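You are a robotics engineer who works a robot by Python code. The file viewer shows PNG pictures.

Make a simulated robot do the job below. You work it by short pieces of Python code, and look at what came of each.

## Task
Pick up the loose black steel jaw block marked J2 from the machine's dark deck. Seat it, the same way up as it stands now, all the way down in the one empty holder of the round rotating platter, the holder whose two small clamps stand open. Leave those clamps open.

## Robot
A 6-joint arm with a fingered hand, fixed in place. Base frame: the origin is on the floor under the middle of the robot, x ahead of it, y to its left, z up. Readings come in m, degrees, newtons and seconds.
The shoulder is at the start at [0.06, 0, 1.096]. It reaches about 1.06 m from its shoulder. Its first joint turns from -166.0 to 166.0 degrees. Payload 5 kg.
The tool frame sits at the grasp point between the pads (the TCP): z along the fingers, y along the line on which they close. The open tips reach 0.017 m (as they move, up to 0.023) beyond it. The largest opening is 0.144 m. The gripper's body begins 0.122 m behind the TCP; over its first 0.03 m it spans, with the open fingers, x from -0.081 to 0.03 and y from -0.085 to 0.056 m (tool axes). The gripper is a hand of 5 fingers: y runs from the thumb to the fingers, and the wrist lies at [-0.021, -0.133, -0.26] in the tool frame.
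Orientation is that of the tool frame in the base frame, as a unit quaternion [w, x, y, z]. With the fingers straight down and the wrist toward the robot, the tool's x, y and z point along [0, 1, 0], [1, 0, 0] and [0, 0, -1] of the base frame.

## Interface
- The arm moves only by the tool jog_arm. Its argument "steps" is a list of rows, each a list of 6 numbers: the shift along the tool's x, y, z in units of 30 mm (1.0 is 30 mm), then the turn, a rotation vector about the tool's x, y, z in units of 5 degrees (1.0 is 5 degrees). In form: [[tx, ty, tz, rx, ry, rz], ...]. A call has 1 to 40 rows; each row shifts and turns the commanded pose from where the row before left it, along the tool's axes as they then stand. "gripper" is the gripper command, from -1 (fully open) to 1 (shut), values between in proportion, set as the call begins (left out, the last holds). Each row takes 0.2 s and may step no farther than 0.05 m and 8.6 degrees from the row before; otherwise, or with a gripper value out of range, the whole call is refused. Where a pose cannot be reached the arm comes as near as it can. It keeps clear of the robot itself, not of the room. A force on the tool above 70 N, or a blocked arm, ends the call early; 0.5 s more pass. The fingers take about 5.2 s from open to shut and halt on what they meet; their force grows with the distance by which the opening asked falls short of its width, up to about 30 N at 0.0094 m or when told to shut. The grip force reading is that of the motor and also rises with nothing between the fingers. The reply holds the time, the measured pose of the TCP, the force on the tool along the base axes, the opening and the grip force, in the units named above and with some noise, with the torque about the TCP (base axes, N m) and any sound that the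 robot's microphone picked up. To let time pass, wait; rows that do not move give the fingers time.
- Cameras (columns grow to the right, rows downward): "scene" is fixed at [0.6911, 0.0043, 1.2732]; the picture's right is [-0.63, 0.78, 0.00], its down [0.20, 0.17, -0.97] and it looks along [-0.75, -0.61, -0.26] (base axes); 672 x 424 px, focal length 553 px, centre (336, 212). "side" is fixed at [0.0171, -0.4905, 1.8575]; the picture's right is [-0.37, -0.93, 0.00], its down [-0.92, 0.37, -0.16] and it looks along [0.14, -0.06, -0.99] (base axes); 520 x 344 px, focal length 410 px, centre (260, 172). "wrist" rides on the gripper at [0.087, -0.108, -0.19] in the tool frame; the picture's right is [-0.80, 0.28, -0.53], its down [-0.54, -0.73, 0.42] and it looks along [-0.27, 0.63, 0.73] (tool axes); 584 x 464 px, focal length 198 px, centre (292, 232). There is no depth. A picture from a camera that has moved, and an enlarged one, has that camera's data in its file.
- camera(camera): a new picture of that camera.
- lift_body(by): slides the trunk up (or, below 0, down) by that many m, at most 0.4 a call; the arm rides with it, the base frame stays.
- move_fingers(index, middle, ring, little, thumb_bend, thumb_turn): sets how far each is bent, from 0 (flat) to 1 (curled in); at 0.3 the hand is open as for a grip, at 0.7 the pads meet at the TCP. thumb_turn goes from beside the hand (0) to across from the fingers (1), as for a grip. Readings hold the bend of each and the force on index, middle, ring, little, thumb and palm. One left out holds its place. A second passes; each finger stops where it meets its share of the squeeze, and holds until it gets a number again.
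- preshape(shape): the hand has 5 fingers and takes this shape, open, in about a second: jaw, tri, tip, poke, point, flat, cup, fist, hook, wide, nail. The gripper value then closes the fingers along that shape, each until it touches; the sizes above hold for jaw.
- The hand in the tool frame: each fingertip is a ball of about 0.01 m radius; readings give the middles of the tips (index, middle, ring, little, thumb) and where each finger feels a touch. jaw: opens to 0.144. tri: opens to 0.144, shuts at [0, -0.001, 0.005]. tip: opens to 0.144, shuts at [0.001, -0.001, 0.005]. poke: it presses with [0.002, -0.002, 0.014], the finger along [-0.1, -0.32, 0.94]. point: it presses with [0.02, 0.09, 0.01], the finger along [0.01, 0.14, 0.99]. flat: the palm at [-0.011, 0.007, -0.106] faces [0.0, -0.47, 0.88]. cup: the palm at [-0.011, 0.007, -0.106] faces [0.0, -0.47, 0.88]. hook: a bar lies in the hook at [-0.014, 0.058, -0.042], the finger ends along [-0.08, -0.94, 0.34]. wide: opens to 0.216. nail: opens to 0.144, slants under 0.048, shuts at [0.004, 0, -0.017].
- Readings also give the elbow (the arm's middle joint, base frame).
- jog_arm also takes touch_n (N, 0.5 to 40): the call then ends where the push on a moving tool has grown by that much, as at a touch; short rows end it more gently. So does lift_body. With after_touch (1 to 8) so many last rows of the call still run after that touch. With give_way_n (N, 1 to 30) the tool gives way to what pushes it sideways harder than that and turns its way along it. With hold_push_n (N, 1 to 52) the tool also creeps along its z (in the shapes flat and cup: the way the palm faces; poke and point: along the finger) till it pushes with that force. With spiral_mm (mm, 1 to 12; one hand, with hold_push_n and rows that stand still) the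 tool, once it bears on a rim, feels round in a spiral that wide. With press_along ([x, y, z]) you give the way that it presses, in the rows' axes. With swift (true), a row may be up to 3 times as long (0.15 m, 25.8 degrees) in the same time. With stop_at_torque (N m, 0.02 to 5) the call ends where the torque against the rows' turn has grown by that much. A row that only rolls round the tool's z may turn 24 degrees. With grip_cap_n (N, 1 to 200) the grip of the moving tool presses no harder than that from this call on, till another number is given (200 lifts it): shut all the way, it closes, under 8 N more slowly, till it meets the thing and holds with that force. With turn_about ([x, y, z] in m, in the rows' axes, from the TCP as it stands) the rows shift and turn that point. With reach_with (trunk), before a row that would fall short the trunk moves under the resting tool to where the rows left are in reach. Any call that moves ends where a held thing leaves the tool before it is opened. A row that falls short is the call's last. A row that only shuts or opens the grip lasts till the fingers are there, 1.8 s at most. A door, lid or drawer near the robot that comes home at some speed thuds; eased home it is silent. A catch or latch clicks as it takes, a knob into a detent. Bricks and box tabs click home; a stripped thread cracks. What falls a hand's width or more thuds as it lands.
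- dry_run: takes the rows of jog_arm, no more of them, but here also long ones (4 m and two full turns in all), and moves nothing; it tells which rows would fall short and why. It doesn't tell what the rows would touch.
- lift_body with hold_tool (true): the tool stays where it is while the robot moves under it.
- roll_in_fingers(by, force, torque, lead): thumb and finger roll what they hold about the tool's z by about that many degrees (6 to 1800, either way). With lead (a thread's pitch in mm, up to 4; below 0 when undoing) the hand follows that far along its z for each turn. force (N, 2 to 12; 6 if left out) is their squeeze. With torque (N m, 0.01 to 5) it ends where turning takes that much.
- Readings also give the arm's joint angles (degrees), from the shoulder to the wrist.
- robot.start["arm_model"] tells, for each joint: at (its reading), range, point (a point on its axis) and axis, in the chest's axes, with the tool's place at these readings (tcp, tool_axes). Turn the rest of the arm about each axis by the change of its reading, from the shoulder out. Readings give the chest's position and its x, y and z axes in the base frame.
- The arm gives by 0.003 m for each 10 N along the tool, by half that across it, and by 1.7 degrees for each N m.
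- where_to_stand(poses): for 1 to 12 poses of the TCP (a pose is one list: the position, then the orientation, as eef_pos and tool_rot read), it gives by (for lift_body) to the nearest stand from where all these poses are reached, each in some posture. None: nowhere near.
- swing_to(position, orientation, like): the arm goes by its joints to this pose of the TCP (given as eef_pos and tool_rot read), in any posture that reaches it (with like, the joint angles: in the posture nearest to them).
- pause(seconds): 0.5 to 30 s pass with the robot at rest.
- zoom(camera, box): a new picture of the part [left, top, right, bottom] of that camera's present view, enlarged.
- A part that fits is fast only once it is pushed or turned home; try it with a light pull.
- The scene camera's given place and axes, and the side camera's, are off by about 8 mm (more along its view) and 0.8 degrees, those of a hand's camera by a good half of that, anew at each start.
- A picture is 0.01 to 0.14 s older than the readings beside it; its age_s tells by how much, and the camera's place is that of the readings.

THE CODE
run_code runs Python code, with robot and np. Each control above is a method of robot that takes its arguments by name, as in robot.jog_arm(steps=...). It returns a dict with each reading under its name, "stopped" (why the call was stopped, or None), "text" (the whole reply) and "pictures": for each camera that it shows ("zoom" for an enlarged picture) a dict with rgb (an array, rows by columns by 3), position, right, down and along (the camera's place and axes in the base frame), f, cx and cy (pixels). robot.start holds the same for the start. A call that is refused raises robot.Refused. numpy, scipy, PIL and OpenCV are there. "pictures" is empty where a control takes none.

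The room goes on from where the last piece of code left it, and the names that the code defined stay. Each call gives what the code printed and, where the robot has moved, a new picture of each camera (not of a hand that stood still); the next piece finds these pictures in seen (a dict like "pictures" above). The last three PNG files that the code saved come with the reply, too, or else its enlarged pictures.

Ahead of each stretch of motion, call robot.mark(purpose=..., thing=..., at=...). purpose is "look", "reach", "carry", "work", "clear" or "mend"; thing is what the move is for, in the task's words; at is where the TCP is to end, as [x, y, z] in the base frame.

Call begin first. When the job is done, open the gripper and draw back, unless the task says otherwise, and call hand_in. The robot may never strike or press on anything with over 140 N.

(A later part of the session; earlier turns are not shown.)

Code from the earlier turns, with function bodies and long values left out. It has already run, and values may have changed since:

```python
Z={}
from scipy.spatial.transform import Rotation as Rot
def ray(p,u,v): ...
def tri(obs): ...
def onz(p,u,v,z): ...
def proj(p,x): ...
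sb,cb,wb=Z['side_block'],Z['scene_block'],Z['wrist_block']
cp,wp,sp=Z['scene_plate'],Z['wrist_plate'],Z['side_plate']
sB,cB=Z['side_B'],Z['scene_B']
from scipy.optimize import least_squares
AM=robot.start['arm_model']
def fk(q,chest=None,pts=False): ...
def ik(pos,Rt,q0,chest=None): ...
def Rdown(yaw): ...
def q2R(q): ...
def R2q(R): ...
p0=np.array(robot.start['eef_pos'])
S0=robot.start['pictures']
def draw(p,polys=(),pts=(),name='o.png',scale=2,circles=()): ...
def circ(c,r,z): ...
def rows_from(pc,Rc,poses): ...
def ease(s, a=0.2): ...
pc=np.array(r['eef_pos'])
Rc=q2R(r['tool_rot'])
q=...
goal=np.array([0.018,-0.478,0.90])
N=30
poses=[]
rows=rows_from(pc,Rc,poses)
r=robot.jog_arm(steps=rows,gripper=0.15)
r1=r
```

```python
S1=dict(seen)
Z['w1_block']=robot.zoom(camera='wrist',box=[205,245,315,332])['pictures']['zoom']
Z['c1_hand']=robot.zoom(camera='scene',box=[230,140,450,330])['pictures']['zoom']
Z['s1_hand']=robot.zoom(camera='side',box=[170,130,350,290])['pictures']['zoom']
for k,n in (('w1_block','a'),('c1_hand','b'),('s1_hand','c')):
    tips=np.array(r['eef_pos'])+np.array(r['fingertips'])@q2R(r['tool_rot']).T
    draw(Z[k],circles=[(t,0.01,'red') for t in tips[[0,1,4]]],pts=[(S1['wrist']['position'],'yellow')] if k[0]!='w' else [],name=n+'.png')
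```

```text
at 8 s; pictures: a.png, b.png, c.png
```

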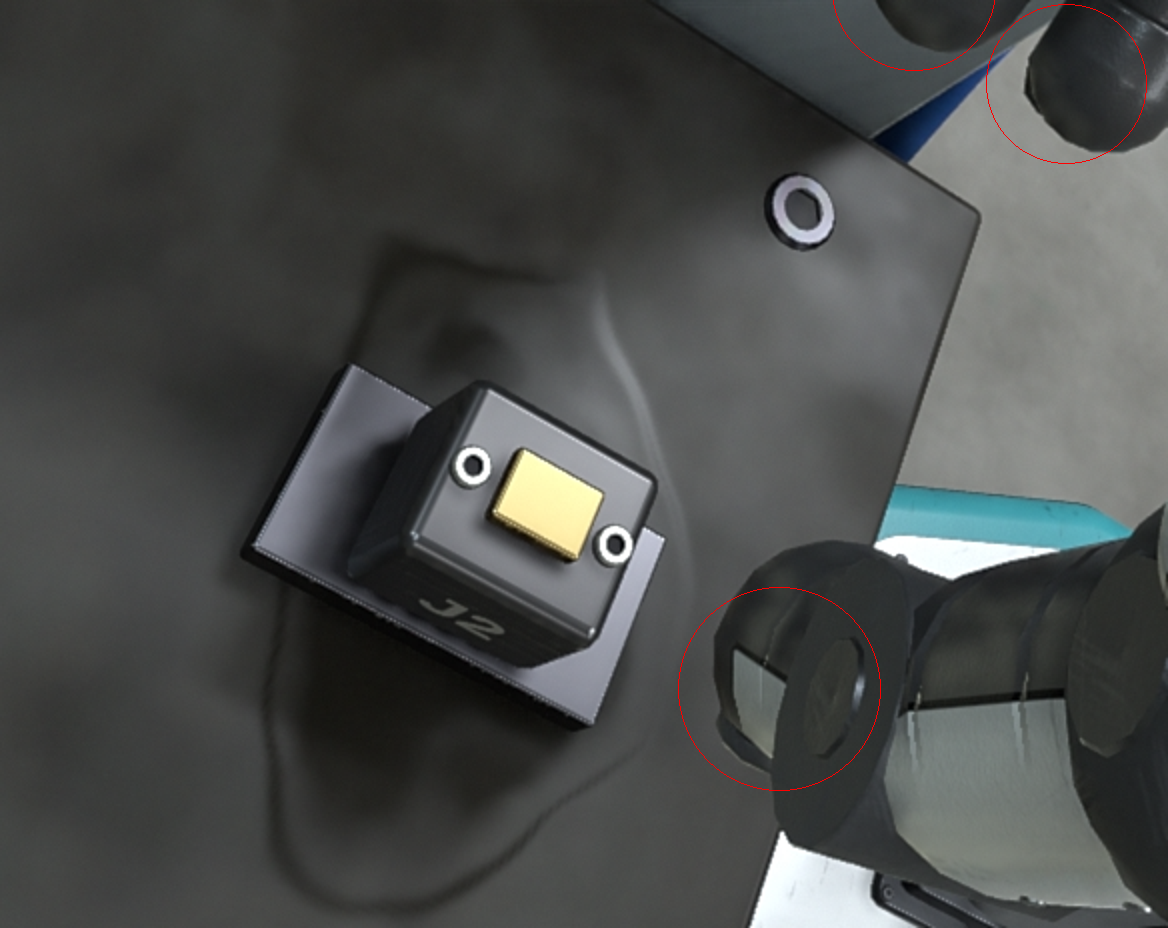

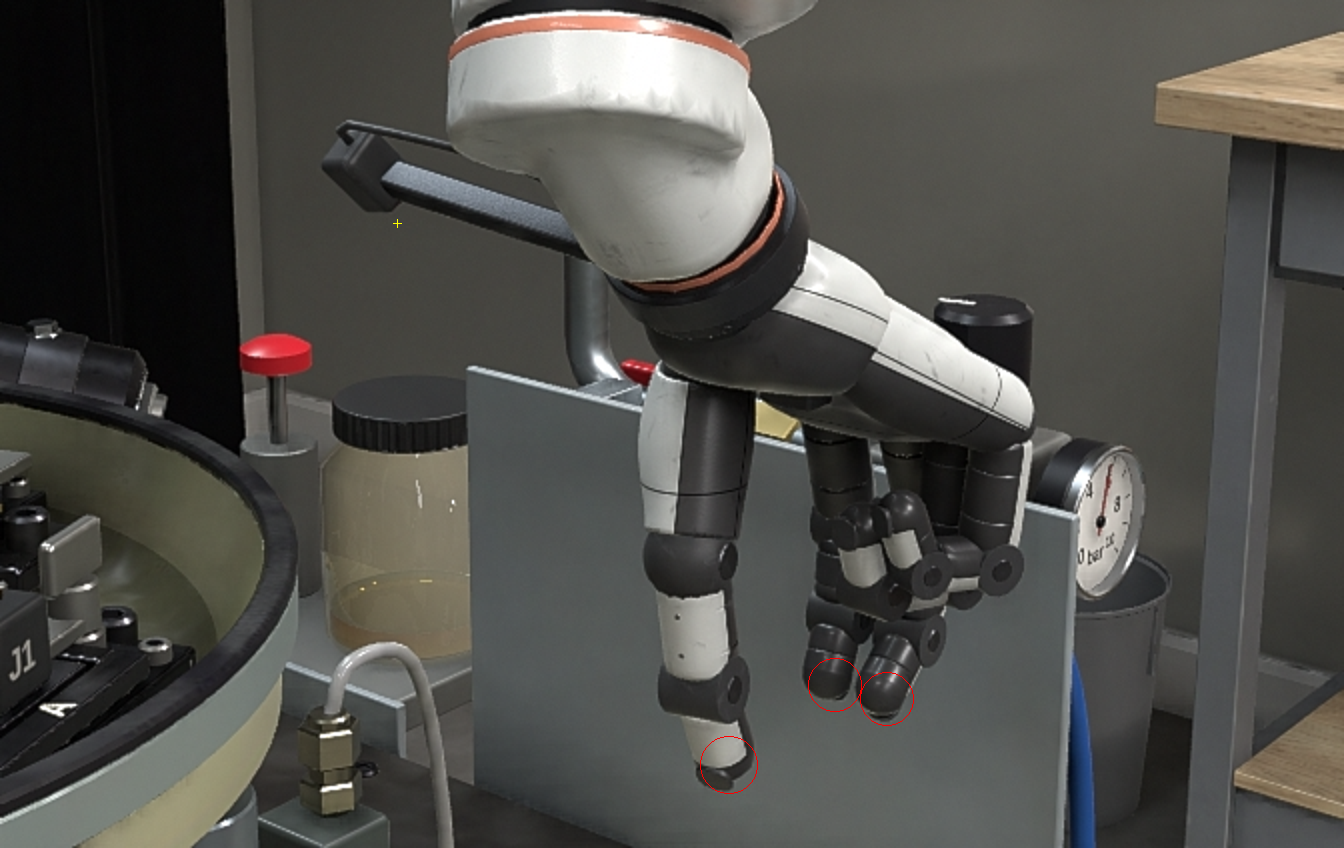

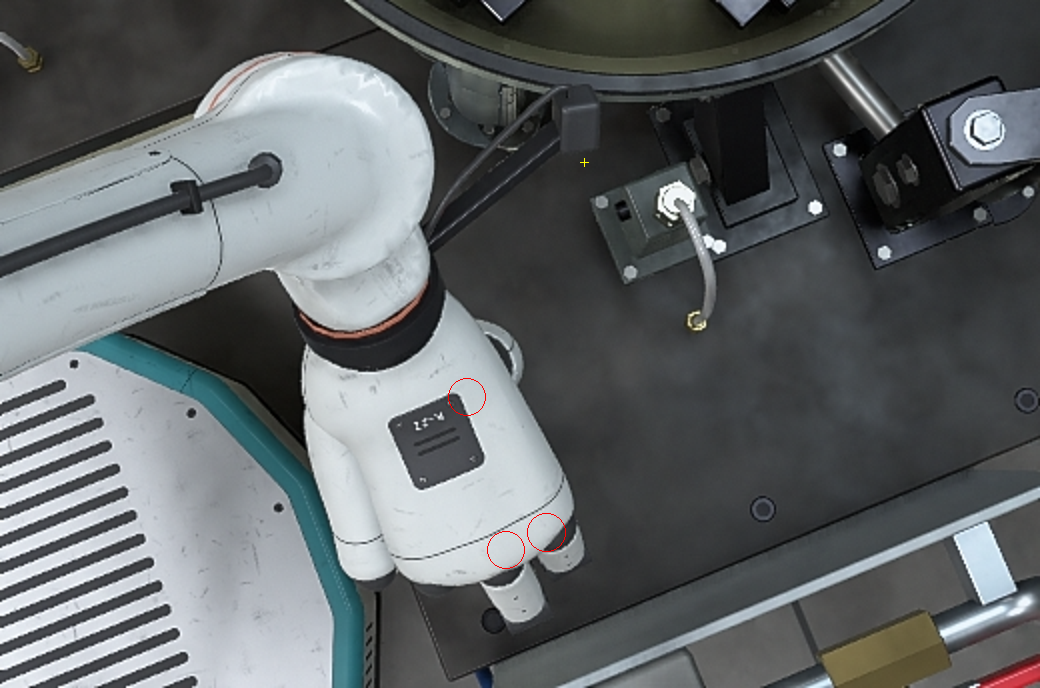

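```python
c1,s1,w1,sb2=Z['c1_hand'],Z['s1_hand'],Z['w1_block'],Z['side_block2']
for a,b in (((321,163),(597,92)),((345,124),(562,86))):
    x,e=tri([(c1,a[0]/2,a[1]/2),(s1,b[0]/2,b[1]/2)]);print(x,e,np.hypot(x[0]-0.369,x[1]+0.691)-0.226)
def camname(p):
    if np.allclose(p['position'],S0['scene']['position'],atol=1e-3): return 0
    if np.allclose(p['position'],S0['side']['position'],atol=1e-3): return 1
    return 2
def corr(p,th=None):
    th=TH if th is None else th
    k=camname(p);t=th[6*k:6*k+6]
    M=np.stack([p['right'],p['down'],p['along']],1)
    M2=M@Rot.from_rotvec(t[3:]).as_matrix()
    q=dict(p);q['position']=np.array(p['position'])+M@t[:3];q['right'],q['down'],q['along']=M2.T
    return q
W1=S1['wrist']
OBS={
'gold':[(sb2,250,164),(cb,322,141),(wb,307,206),(w1,274.5,251.5)],
'screw-':[(sb2,279,154.5),(cb,284,131),(wb,330,220),(w1,236,232.5)],
'screw+':[(sb2,222.5,177),(cb,359,162),(wb,282,195),(w1,307.5,272)],
'b+-':[(sb2,303,103),(cb,195,228),(wb,351,220),(w1,126.5,273.5)],
'b++':[(sb2,172,157),(cb,379,308),(wb,243,162),(w1,297,362)],
'b--':[(sb2,330.5,173),(wb,324,281),(w1,176,182)],
'b-+':[(sb2,199,226),(wb,209,222),(w1,332.5,269)],
'deck1':[(cb,593,168),(wb,122,372),(w1,401.5,104.5),(s1,247,310.5)],
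'deck2':[(cp,308,267),(s1,381.5,254.5),(W1,202.5,216)],
'plate near':[(c1,537,258),(wb,227,364)],
'plate far':[(c1,235,184),(wp,432,332),(sp,391,193),(W1,142.5,26)],
'J1gold':[(Z['side_A'],254,140),(cB,408,364)],
'J1screw a':[(Z['side_A'],229,118),(cB,373,396)],
'J1screw b':[(Z['side_A'],279,168),(cB,440,352)],
'hub':[(Z['side_platter'],254.5,81),(Z['scene_platter'],179,82.5)],
'Bbolt':[(sB,105,162),(cB,284,211)],
'Bscrew':[(sB,103.5,229),(cB,364,273)],
'Bbig':[(sB,110,312),(cB,481,256)],
'Bletter':[(sB,308,216),(cB,283,183)],
}
def tipsof(r): return np.array(r['eef_pos'])+np.array(r['fingertips'])@q2R(r['tool_rot']).T
t0=tipsof(robot.start);t1=tipsof(r1)
KN=[(Z['scene_hand'],t0[4],464,328.5,0.002),(c1,t1[0],415,337,0.002),(c1,t1[1],443,346,0.002),(c1,t1[4],362,380,0.002),
    (w1,t1[1],550,40,0.002),(w1,t1[0],472,-9,0.002)]
def BA(OBS,KN,extra=None):
    names=list(OBS);X0=np.array([tri(OBS[n])[0] for n in names])
    sig=np.r_[[0.004,0.004,0.008],[np.radians(0.5)]*3,[0.004,0.004,0.008],[np.radians(0.5)]*3,[0.0025,0.0025,0.0045],[np.radians(0.3)]*3]
    def f(v):
        th=v[:18];X=v[18:].reshape(-1,3);res=[th/sig];cache={}
        def C(p):
            if id(p) not in cache: cache[id(p)]=corr(p,th)
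            return cache[id(p)]
        for n,x in zip(names,X):
            for p,u,w in OBS[n]:
                q=C(p);d=(x-q['position'])@q['along'];res.append((proj(q,x)-[u,w])*d/q['f']/np.hypot(0.0005,0.7*d/q['f']))
        for p,x,u,w,s in KN:
            q=C(p);d=(x-q['position'])@q['along'];res.append((proj(q,x)-[u,w])*d/q['f']/s)
        D=dict(zip(names,X))
        res.append(np.array([D['deck1'][2]-D['deck2'][2],D['plate near'][2]-D['plate far'][2]])/0.0007)
        if extra: res.append(extra(D,C))
        return np.concatenate(res)
    s=least_squares(f,np.r_[np.zeros(18),X0.ravel()],loss='soft_l1',x_scale=0.01)
    cov=np.linalg.inv(s.jac.T@s.jac);sd=np.sqrt(np.diag(cov))[18:].reshape(-1,3)
    return s.x[:18],dict(zip(names,s.x[18:].reshape(-1,3))),dict(zip(names,sd)),s.cost
TH,X,SD,c=BA(OBS,KN);print(c);print(TH.reshape(3,6))
for n in X: print(n,X[n],SD[n],tri([(corr(p),u,v) for p,u,v in OBS[n]])[1])
bc=np.mean([X[k] for k in ('b+-','b++','b--','b-+')],0);ax=X['b++']+X['b-+']-X['b+-']-X['b--'];print(bc,np.degrees(np.arctan2(ax[1],ax[0])))
print('body top',tri([(corr(sb2),203,146),(corr(cb),341,196),(corr(wb),283,167),(corr(w1),296,317)]))
print('base bottom',tri([(corr(cb),379,332),(corr(w1),288,365)]))
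```

```text
[ 0.1487 -0.5784  1.1133] [0.0014 0.0014] 0.021408265827962958
[ 0.1532 -0.5631  1.1287] [0.0023 0.0023] 0.02485463918373118
6.907517814419595
[[-0.0008 -0.0007 -0.0053 -0.0031  0.0024 -0.0025]
 [ 0.0009  0.0012  0.003  -0.0058  0.0021 -0.0022]
 [-0.0032  0.001  -0.0024  0.0005 -0.0032  0.0015]]
gold [ 0.0144 -0.4746  0.7824] [0.0005 0.0005 0.0015] [0.0003 0.0001 0.0002 0.0003]
screw- [ 0.0142 -0.4879  0.7806] [0.0005 0.0005 0.0016] [0.0003 0.0002 0.0003 0.    ]
screw+ [ 0.0141 -0.4618  0.7806] [0.0005 0.0005 0.0015] [0.0002 0.0002 0.0001 0.    ]
b+- [ 0.0307 -0.5062  0.7504] [0.0006 0.0006 0.0017] [0.0003 0.0002 0.0001 0.0001]
b++ [ 0.0303 -0.4433  0.7506] [0.0005 0.0005 0.0016] [0.0002 0.0001 0.0002 0.0003]
b-- [-0.0021 -0.5059  0.7503] [0.0006 0.0005 0.0019] [0.0002 0.0002 0.0001]
b-+ [-0.0024 -0.443   0.7493] [0.0006 0.0006 0.002 ] [0.0006 0.0005 0.0003]
deck1 [-0.0756 -0.4399  0.745 ] [0.0007 0.0005 0.0017] [0.0002 0.0003 0.0003 0.0005]
deck2 [-0.075  -0.6194  0.745 ] [0.0011 0.0011 0.0018] [0.     0.0003 0.0003]
plate near [-0.1016 -0.4308  0.9528] [0.0006 0.0007 0.0013] [0.0003 0.0003]
plate far [-0.1012 -0.7473  0.9527] [0.0012 0.0015 0.0013] [0.     0.0004 0.0003 0.0003]
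J1gold [ 0.3097 -0.5538  1.0159] [0.0016 0.0014 0.0016] [0.0003 0.0003]
J1screw a [ 0.3219 -0.5488  1.0137] [0.0017 0.0015 0.0016] [0.0001 0.0001]
J1screw b [ 0.2977 -0.5588  1.0137] [0.0016 0.0014 0.0016] [0.0001 0.0001]
hub [ 0.3671 -0.6942  1.049 ] [0.0021 0.002  0.0019] [0. 0.]
Bbolt [ 0.2455 -0.6948  1.0021] [0.0016 0.0016 0.0016] [0. 0.]
Bscrew [ 0.2274 -0.6892  0.9816] [0.0015 0.0015 0.0016] [0. 0.]
Bbig [ 0.1977 -0.6796  0.9801] [0.0014 0.0014 0.0015] [0.0003 0.0003]
Bletter [ 0.203  -0.7607  0.9846] [0.0016 0.0017 0.0016] [0.0002 0.0002]
[ 0.0141 -0.4746  0.7501] 90.31902828620282
body top (array([ 0.0279, -0.4582,  0.7775]), array([0.0015, 0.0003, 0.0014, 0.0011]))
base bottom (array([ 0.0305, -0.4429,  0.7434]), array([0., 0.]))
at 8 s; pictures: none, as the robot has not moved
```

```python
print('rod end',tri([(corr(sB),82,185),(corr(cB),322,266)]))
def cur(r): return np.array(r['eef_pos']),q2R(r['tool_rot'])
def line(pc,Rc,pg,Rg,N,a=0.3):
    rv=Rot.from_matrix(Rc.T@Rg).as_rotvec();out=[]
    for i in range(1,N+1):
        s=float(ease(i/N,a));out.append((pc+(np.array(pg)-pc)*s,Rc@Rot.from_rotvec(rv*s).as_matrix()))
    return out
G=np.array([0.0141,-0.4746,0.7755])
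robot.mark(purpose='reach',thing='jaw block J2',at=G.tolist())
pc,Rc=cur(r)
r=robot.jog_arm(steps=rows_from(pc,Rc,line(pc,Rc,G,Rdown(180.3),10,0.35)));print(r['text']);r2=r
Z['w2']=robot.zoom(camera='wrist',box=[225,210,375,330])['pictures']['zoom']
Z['c2']=robot.zoom(camera='scene',box=[312,335,424,406])['pictures']['zoom']
def boxl(c,R,h):
    out=[]
    for z in (-1,1): out.append([c+R@(np.array([a,b,z])*h) for a,b in ((1,1),(1,-1),(-1,-1),(-1,1),(1,1))])
    for a,b in ((1,1),(1,-1),(-1,-1),(-1,1)): out.append([c+R@(np.array([a,b,z])*h) for z in (-1,1)])
    return out
def blockl(o,R,col='lime'):
    L=boxl(o+R@[0,0,0.0035],R,np.array([0.0164,0.0315,0.0035]))+boxl(o+R@[0,0,0.021],R,np.array([0.0145,0.0172,0.014]))
    return [(l,col) for l in L]
for k,n in (('w2','a'),('c2','b')):
    draw(corr(Z[k]),polys=blockl(np.array([0.0141,-0.4746,0.7433]),np.eye(3)),circles=[(t,0.01,'red') for t in tipsof(r)[[0,1,4]]],name=n+'.png')
```

```text
rod end (array([ 0.243 , -0.6858,  0.989 ]), array([0.0012, 0.0012]))
time_s: 10.2
eef_pos: [0.0144, -0.478, 0.7753]
tool_rot: [-0.003, -0.707, 0.708, -0.001]
force: [0.2, -0.8, 0.1]
wrist_torque: [-0.04, 0.01, 0.01]
opening: 0.0609
gripper_force: 0.0
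shape: tri
bend: [0.53, 0.53, 0.95, 0.96, 0.52, 1.0]
finger forces: [0.0, 0.0, 0.0, 0.1, 0.1, 0.0]
fingertips: [[0.0118, 0.0409, 0.0055], [-0.0117, 0.0411, 0.005], [-0.0353, -0.01, -0.0778], [-0.0519, -0.0112, -0.0873], [-0.0004, -0.0419, 0.0044]]
joint angles: [78.8, 32.8, 0.0, 117.5, -66.1, 58.9, 125.8]
elbow: [0.1056, -0.2193, 1.3727]
joints allow a turn about the tool's z of: [130.0, -70.0]
trunk travel left (down, up): [-0.505, 0.085]
chest position: [0.0002, -0.0004, 1.0955]
chest axes: [[1.0, 0.0, 0.0003], [0.0, 1.0, 0.0011], [-0.0003, -0.0011, 1.0]]
at 10 s; pictures: scene, wrist, side, a.png, b.png
```

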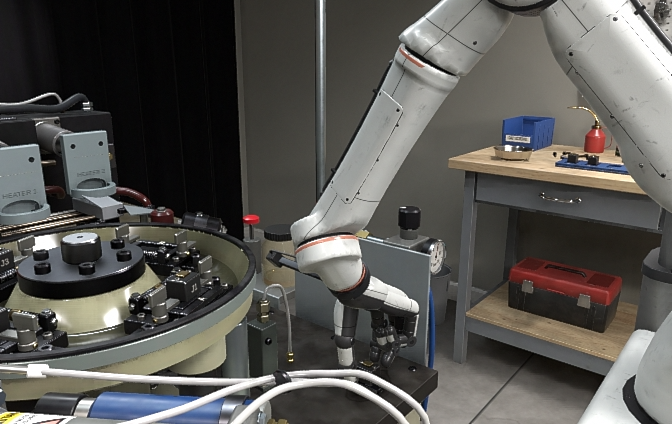

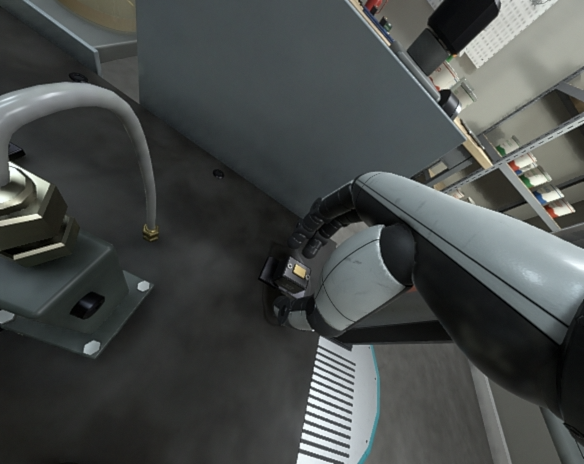

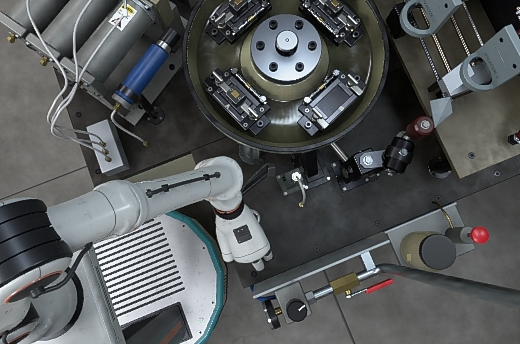

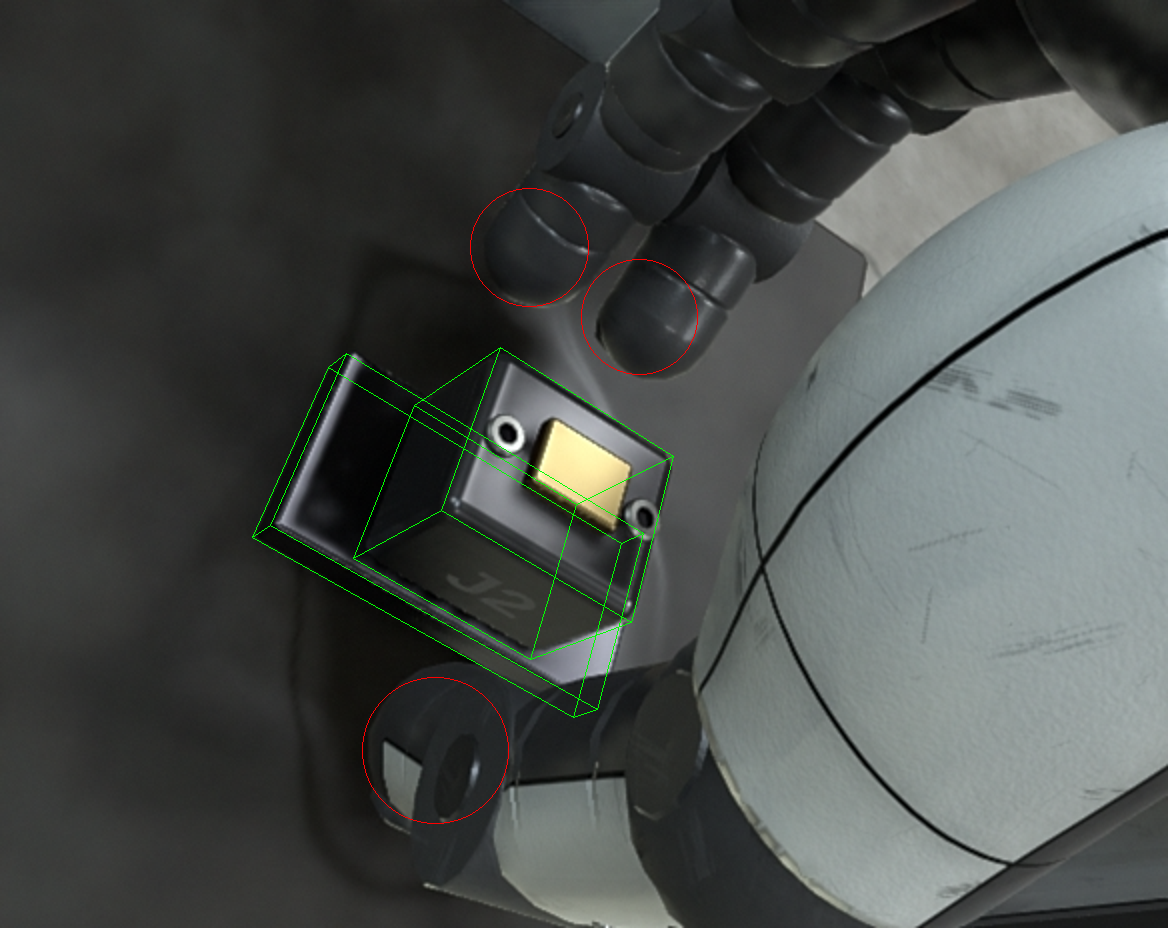

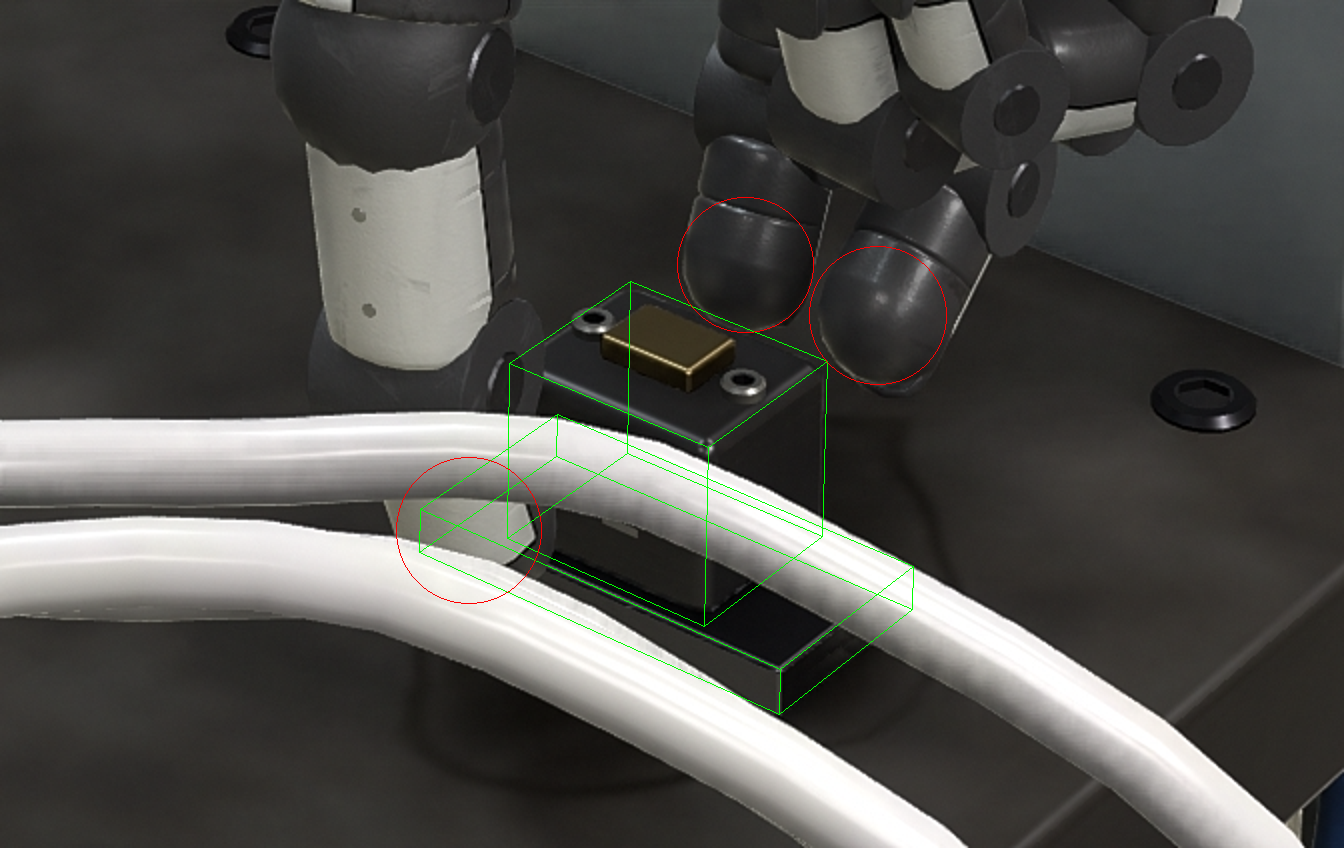

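```python
rr=robot.camera(camera='wrist');print(rr.keys());print(rr['text'])
def tool_from_cam(p):
    # tool pose from the wrist camera's reported pose
    M0=np.stack([S0['wrist'][k] for k in ('right','down','along')],1);R0=q2R(robot.start['tool_rot'])
    Mt=R0.T@M0;ct=R0.T@(S0['wrist']['position']-p0)
    M=np.stack([p[k] for k in ('right','down','along')],1);R=Rot.from_matrix(M@Mt.T).as_matrix()
    return p['position']-R@ct,R
for p in (w1,Z['w2'],seen['wrist'],rr['pictures']['wrist']):
    a,b=tool_from_cam(p);print(a,np.degrees(Rot.from_matrix(b@Rdown(180).T).as_rotvec()))
```

```text
dict_keys(['stopped', 'text', 'taken', 'pictures'])
taken
[ 0.0171 -0.4778  0.9024] [0.2267 0.1515 0.2733]
[ 0.0149 -0.4765  0.776 ] [-0.2969  0.3175 -0.243 ]
[ 0.0149 -0.4765  0.776 ] [-0.2969  0.3175 -0.243 ]
[ 0.0149 -0.4765  0.776 ] [-0.2969  0.3175 -0.243 ]
at 10 s; pictures: none, as the robot has not moved
```

```python
pc,Rc=cur(r)
rows=rows_from(pc,Rc,line(pc,Rc,pc+[-0.0005,0.0027,-0.0008],Rc,2))+[[0]*6]*7
r=robot.jog_arm(steps=rows,gripper=1.0);print(r['text']);r3=r
Z['w3']=robot.zoom(camera='wrist',box=[240,230,340,310])['pictures']['zoom']
Z['c3']=robot.zoom(camera='scene',box=[312,335,424,406])['pictures']['zoom']
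for k,n in (('w3','a'),('c3','b')):
    draw(corr(Z[k]),polys=blockl(np.array([0.0141,-0.4746,0.7433]),np.eye(3)),circles=[(t,0.01,'red') for t in tipsof(r)[[0,1,4]]],name=n+'.png')
print(tool_from_cam(Z['w3']))
```

```text
time_s: 12.5
eef_pos: [0.0166, -0.4734, 0.7738]
tool_rot: [-0.003, -0.707, 0.708, 0.0]
force: [-0.3, 0.6, -0.1]
mean force: [-0.35, 0.1, 0.24]
wrist_torque: [-0.01, 0.06, -0.02]
opening: 0.0239
gripper_force: 30.0
shape: tri
bend: [0.64, 0.64, 0.98, 0.99, 0.62, 1.0]
finger forces: [15.3, 13.0, 0.0, 0.1, 28.1, 0.0]
fingertips: [[0.0132, 0.02, 0.0046], [-0.0126, 0.0206, 0.0056], [-0.0348, -0.0109, -0.0846], [-0.0506, -0.0101, -0.0932], [-0.0012, -0.0238, 0.0045]]
touch: [[0.0132, 0.0136, 0.0054], [-0.0114, 0.0127, 0.0053], -, -, [0.0002, -0.0168, 0.0043]]
joint angles: [78.7, 32.7, 0.0, 118.1, -66.3, 58.7, 126.4]
elbow: [0.1056, -0.2193, 1.3727]
joints allow a turn about the tool's z of: [130.0, -70.0]
trunk travel left (down, up): [-0.505, 0.085]
chest position: [0.0002, -0.0004, 1.0955]
chest axes: [[1.0, 0.0, 0.0003], [0.0, 1.0, 0.0011], [-0.0003, -0.0011, 1.0]]
(array([ 0.0141, -0.473 ,  0.7745]), array([[-0.0025, -1.    , -0.0055],
       [-1.    ,  0.0025, -0.0039],
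       [ 0.0039,  0.0055, -1.    ]]))
at 12 s; pictures: scene, wrist, side, a.png, b.png
```

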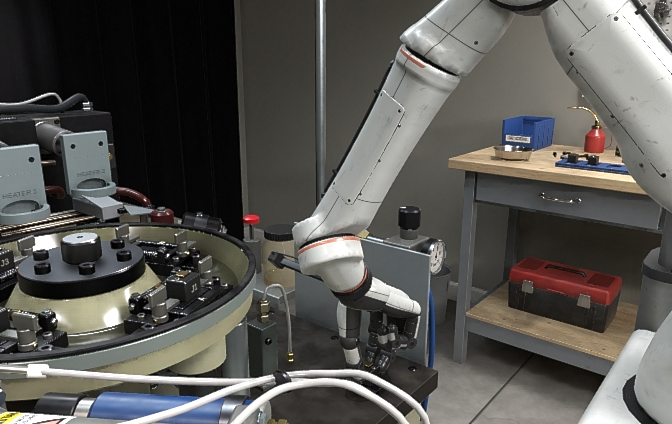

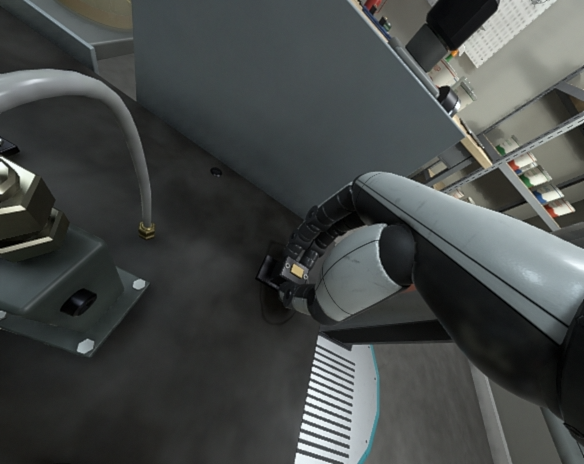

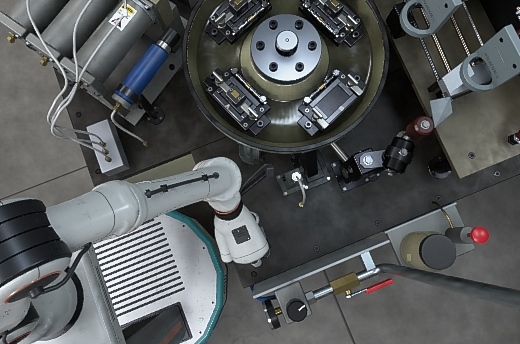

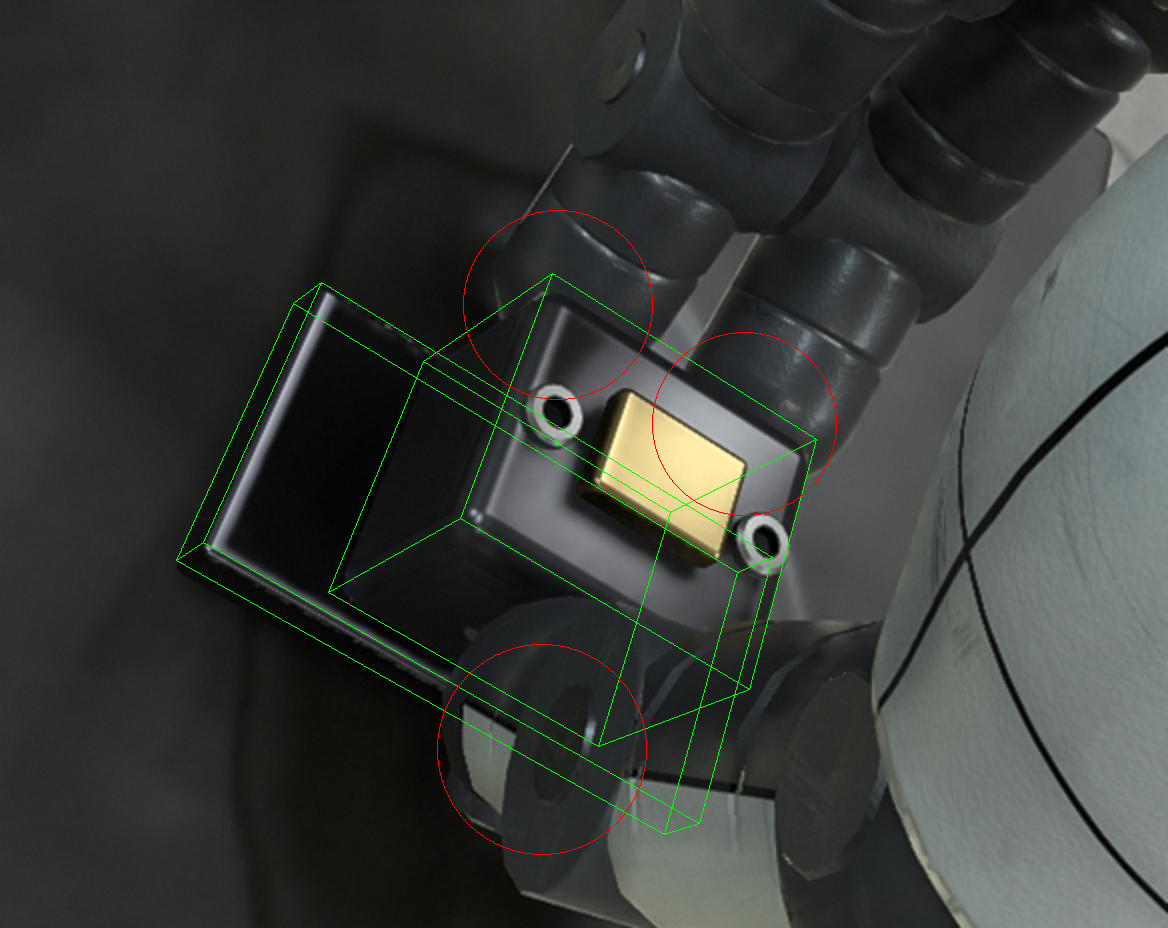

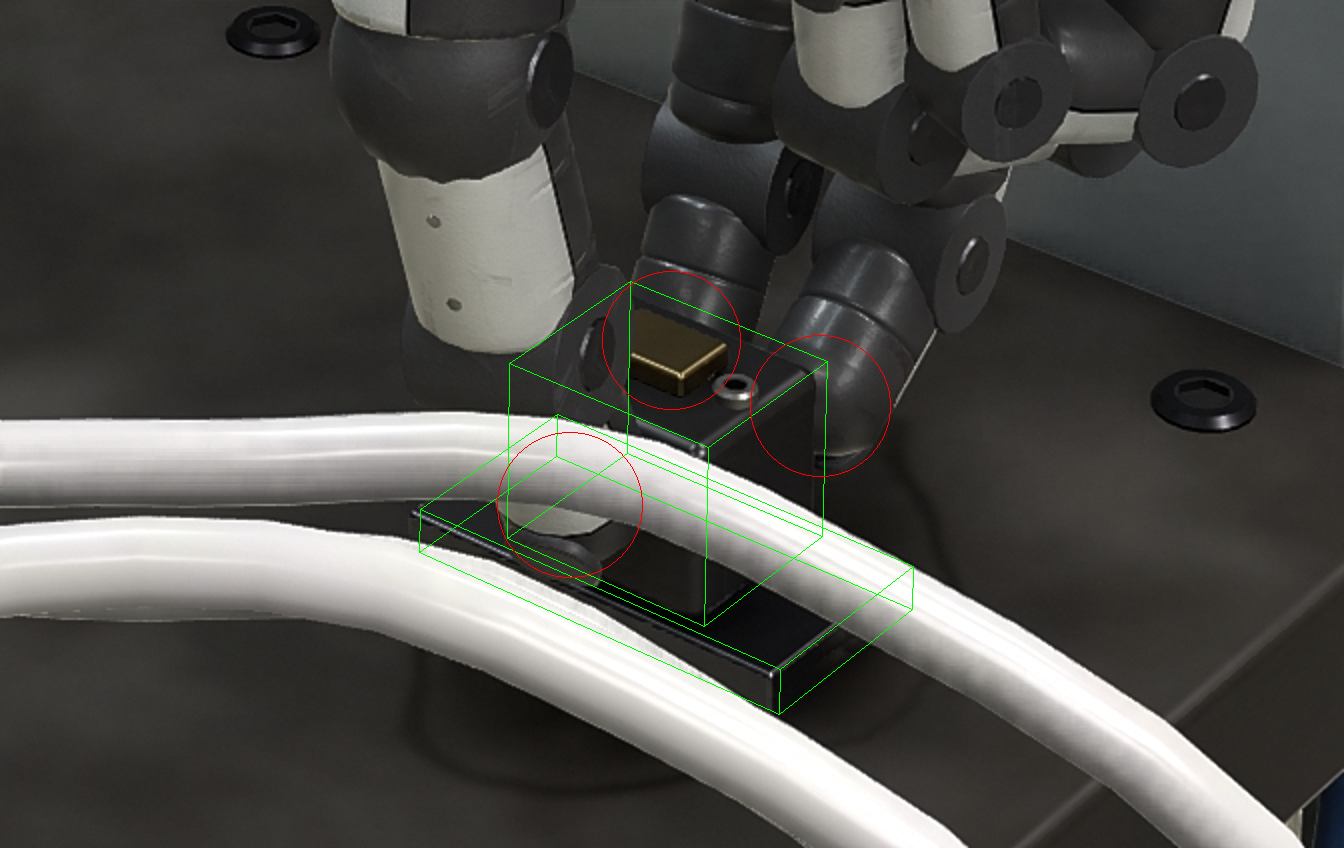

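```python
cs=corr(sB)
PK=np.array([onz(cs,*uv,0.9846) for uv in ((290,68),(360,143),(227,269),(158,197))]);print(PK,PK.mean(0))
robot.mark(purpose='carry',thing='jaw block J2',at=[0.228,-0.753,1.008])
r=robot.lift_body(by=0.08);print(r['text']);r4=r
Z['w4']=robot.zoom(camera='wrist',box=[240,230,340,310])['pictures']['zoom']
Z['c4']=robot.zoom(camera='scene',box=[312,295,424,366])['pictures']['zoom']
print(tool_from_cam(Z['w4']))
for k,n in (('w4','a'),('c4','b')):
    draw(corr(Z[k]),polys=blockl(np.array([0.0155,-0.4746,0.7433+0.08]),np.eye(3)),name=n+'.png')
draw(cs,polys=[(np.r_[PK,PK[:1]],'red')],name='c.png',scale=3)
```

```text
[[ 0.2583 -0.7774  0.9846]
 [ 0.2219 -0.7901  0.9846]
 [ 0.1956 -0.725   0.9846]
 [ 0.2304 -0.712   0.9846]] [ 0.2266 -0.7511  0.9846]
time_s: 14.0
eef_pos: [0.0152, -0.4728, 0.8474]
tool_rot: [-0.003, -0.706, 0.708, -0.002]
force: [-0.3, 1.0, 0.6]
wrist_torque: [0.0, -0.03, -0.02]
opening: 0.0047
gripper_force: 0.1
shape: tri
bend: [0.68, 0.7, 0.95, 0.96, 0.68, 1.0]
finger forces: [0.0, 0.0, 0.0, 0.1, 0.0, 0.1]
fingertips: [[0.0126, 0.0133, 0.0056], [-0.0116, 0.0107, 0.0054], [-0.0348, -0.0104, -0.0788], [-0.0524, -0.0113, -0.0884], [0.0, -0.0134, 0.0044]]
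joint angles: [78.7, 31.3, 0.0, 118.4, -65.9, 59.4, 125.1]
elbow: [0.103, -0.2147, 1.4431]
trunk travel left (down, up): [-0.57, 0.02]
chest position: [-0.0002, -0.0024, 1.1605]
chest axes: [[1.0, 0.0, 0.0003], [0.0, 1.0, 0.001], [-0.0003, -0.001, 1.0]]
stopped: the held thing left the tool; the commanded pose is now the measured one
(array([ 0.0139, -0.4741,  0.8475]), array([[-0.0027, -1.    , -0.0035],
       [-1.    ,  0.0028, -0.0076],
       [ 0.0076,  0.0034, -1.    ]]))
at 14 s; pictures: scene, wrist, side, a.png, b.png, c.png
```

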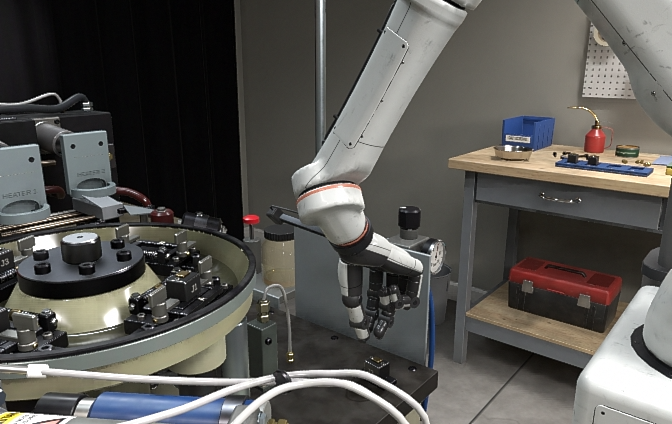

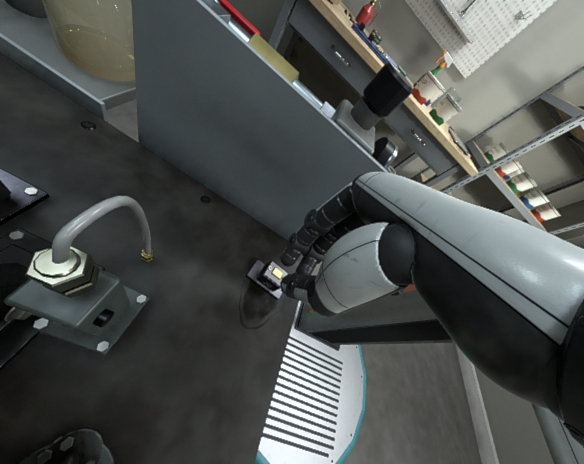

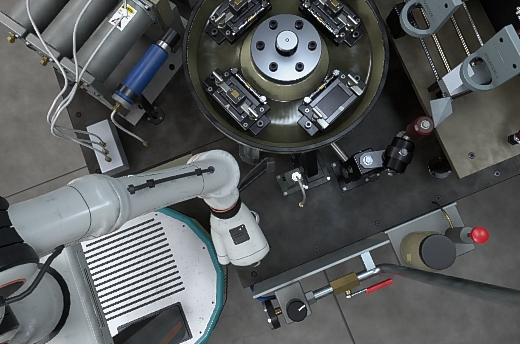

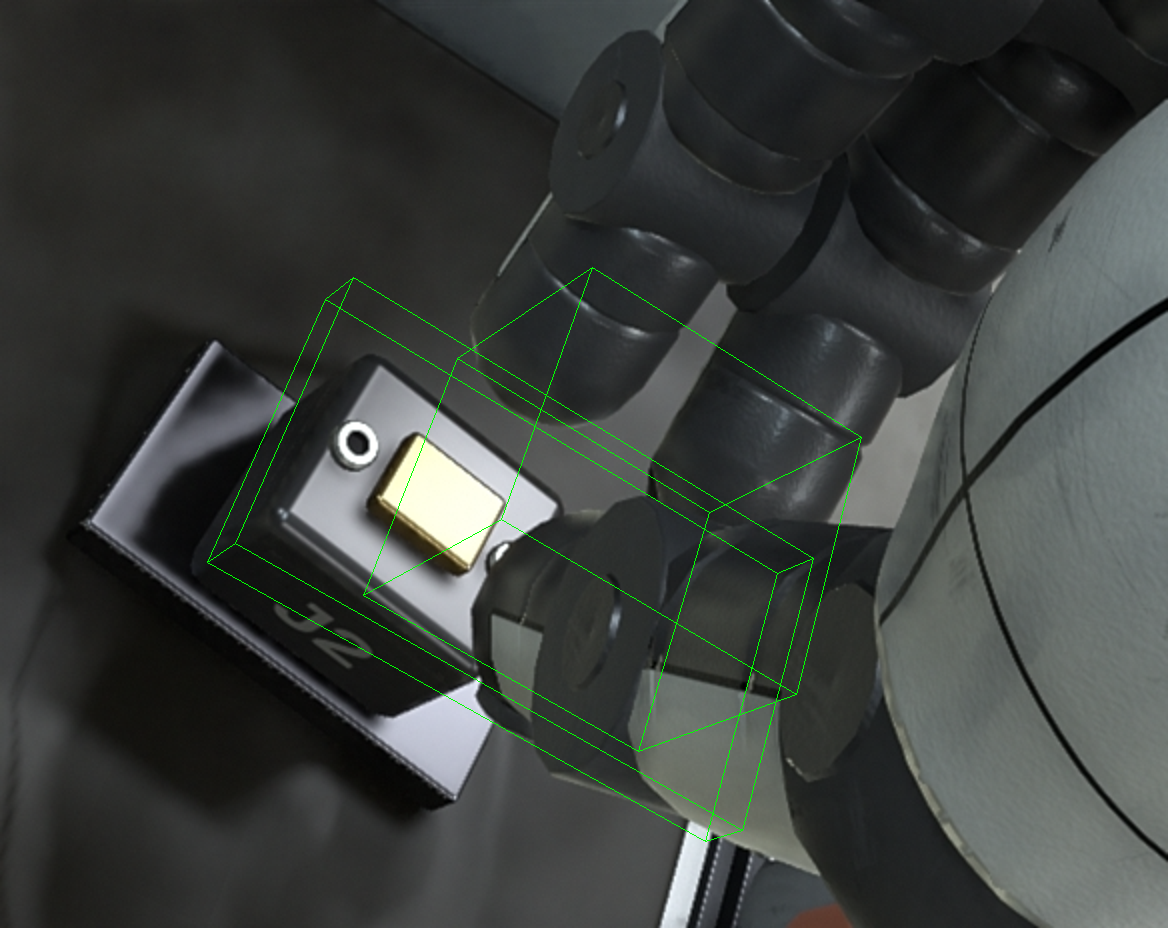

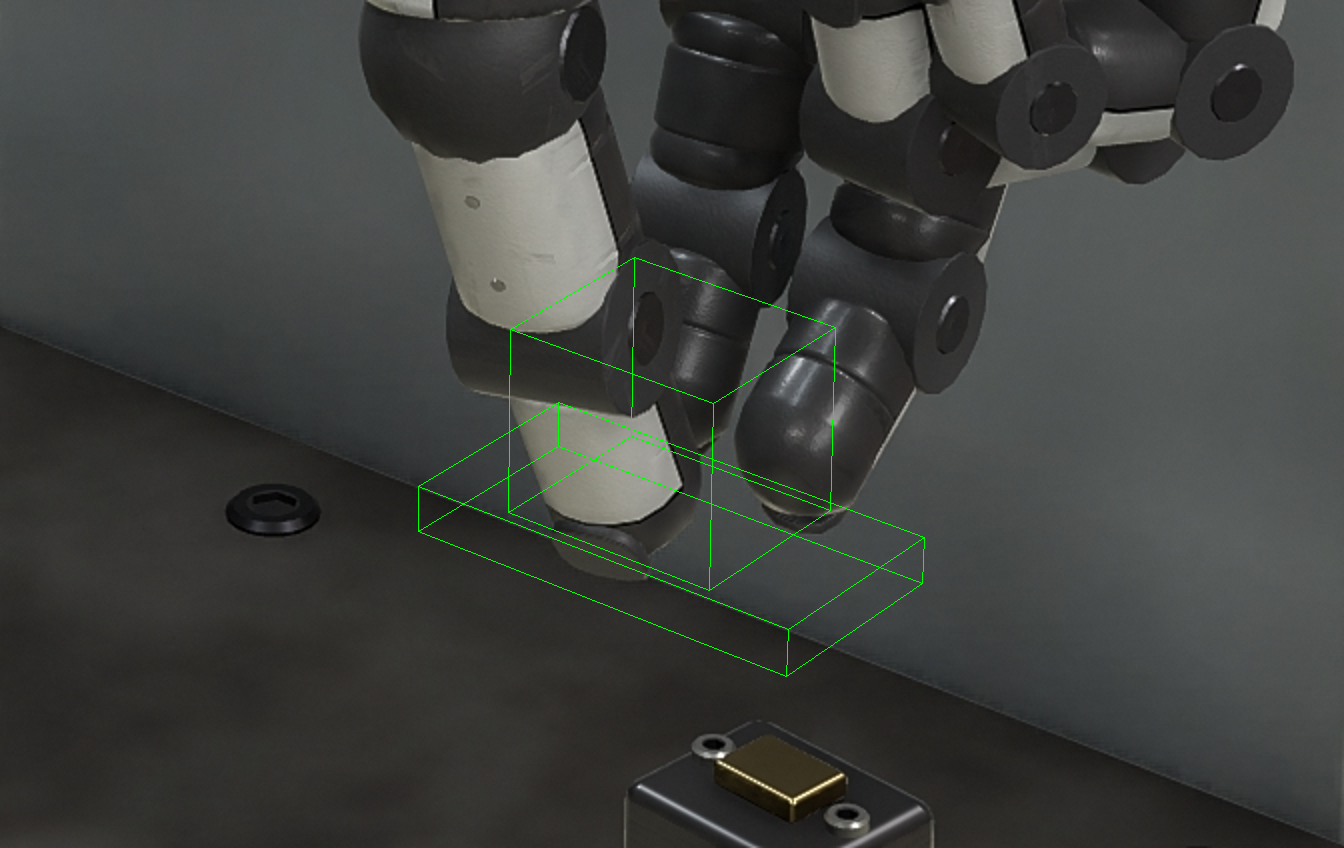

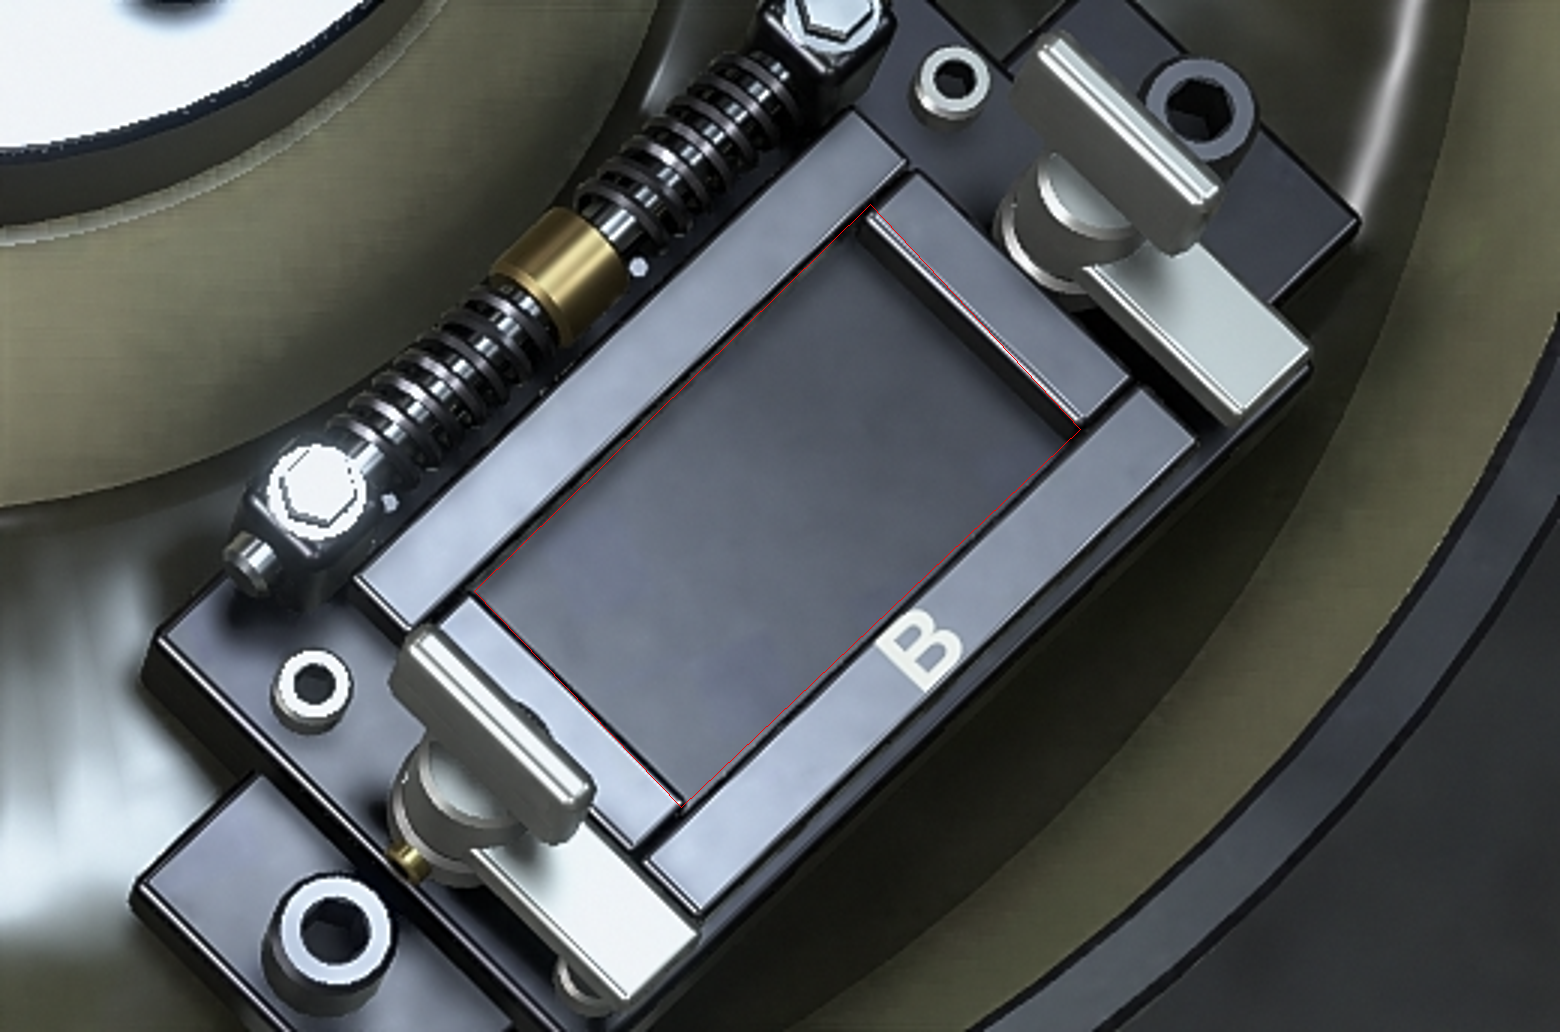

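```python
Z['c4b']=robot.zoom(camera='scene',box=[322,332,434,403])['pictures']['zoom']
draw(Z['c4b'],name='b.png')
w4,c4=corr(Z['w4']),corr(Z['c4'])
print('gold',tri([(w4,221,250),(c4,391,384)]))
print('screw-',tri([(w4,178,221),(c4,356,372)]))
print('screw+',onz(c4,423.5,407.5,0.7806),onz(c4,356,372,0.7806))
P=np.array([onz(w4,u/2,v/2,0.7503) for u,v in ((216,340),(86,524),(456,800))]);print(P,(P[0]+P[2])/2,np.degrees(np.arctan2(*(P[2]-P[1])[[1,0]])))
```

```text
gold (array([-0.0087, -0.4704,  0.7815]), array([0.0007, 0.0007]))
screw- (array([-0.0103, -0.4837,  0.7798]), array([0.0008, 0.0008]))
screw+ [-0.0043 -0.4567  0.7806] [-0.008  -0.4829  0.7806]
[[-0.0295 -0.4989  0.7503]
 [ 0.0034 -0.5039  0.7503]
 [ 0.012  -0.4412  0.7503]] [-0.0087 -0.47    0.7503] 82.17089289212697
at 14 s; pictures: b.png
```

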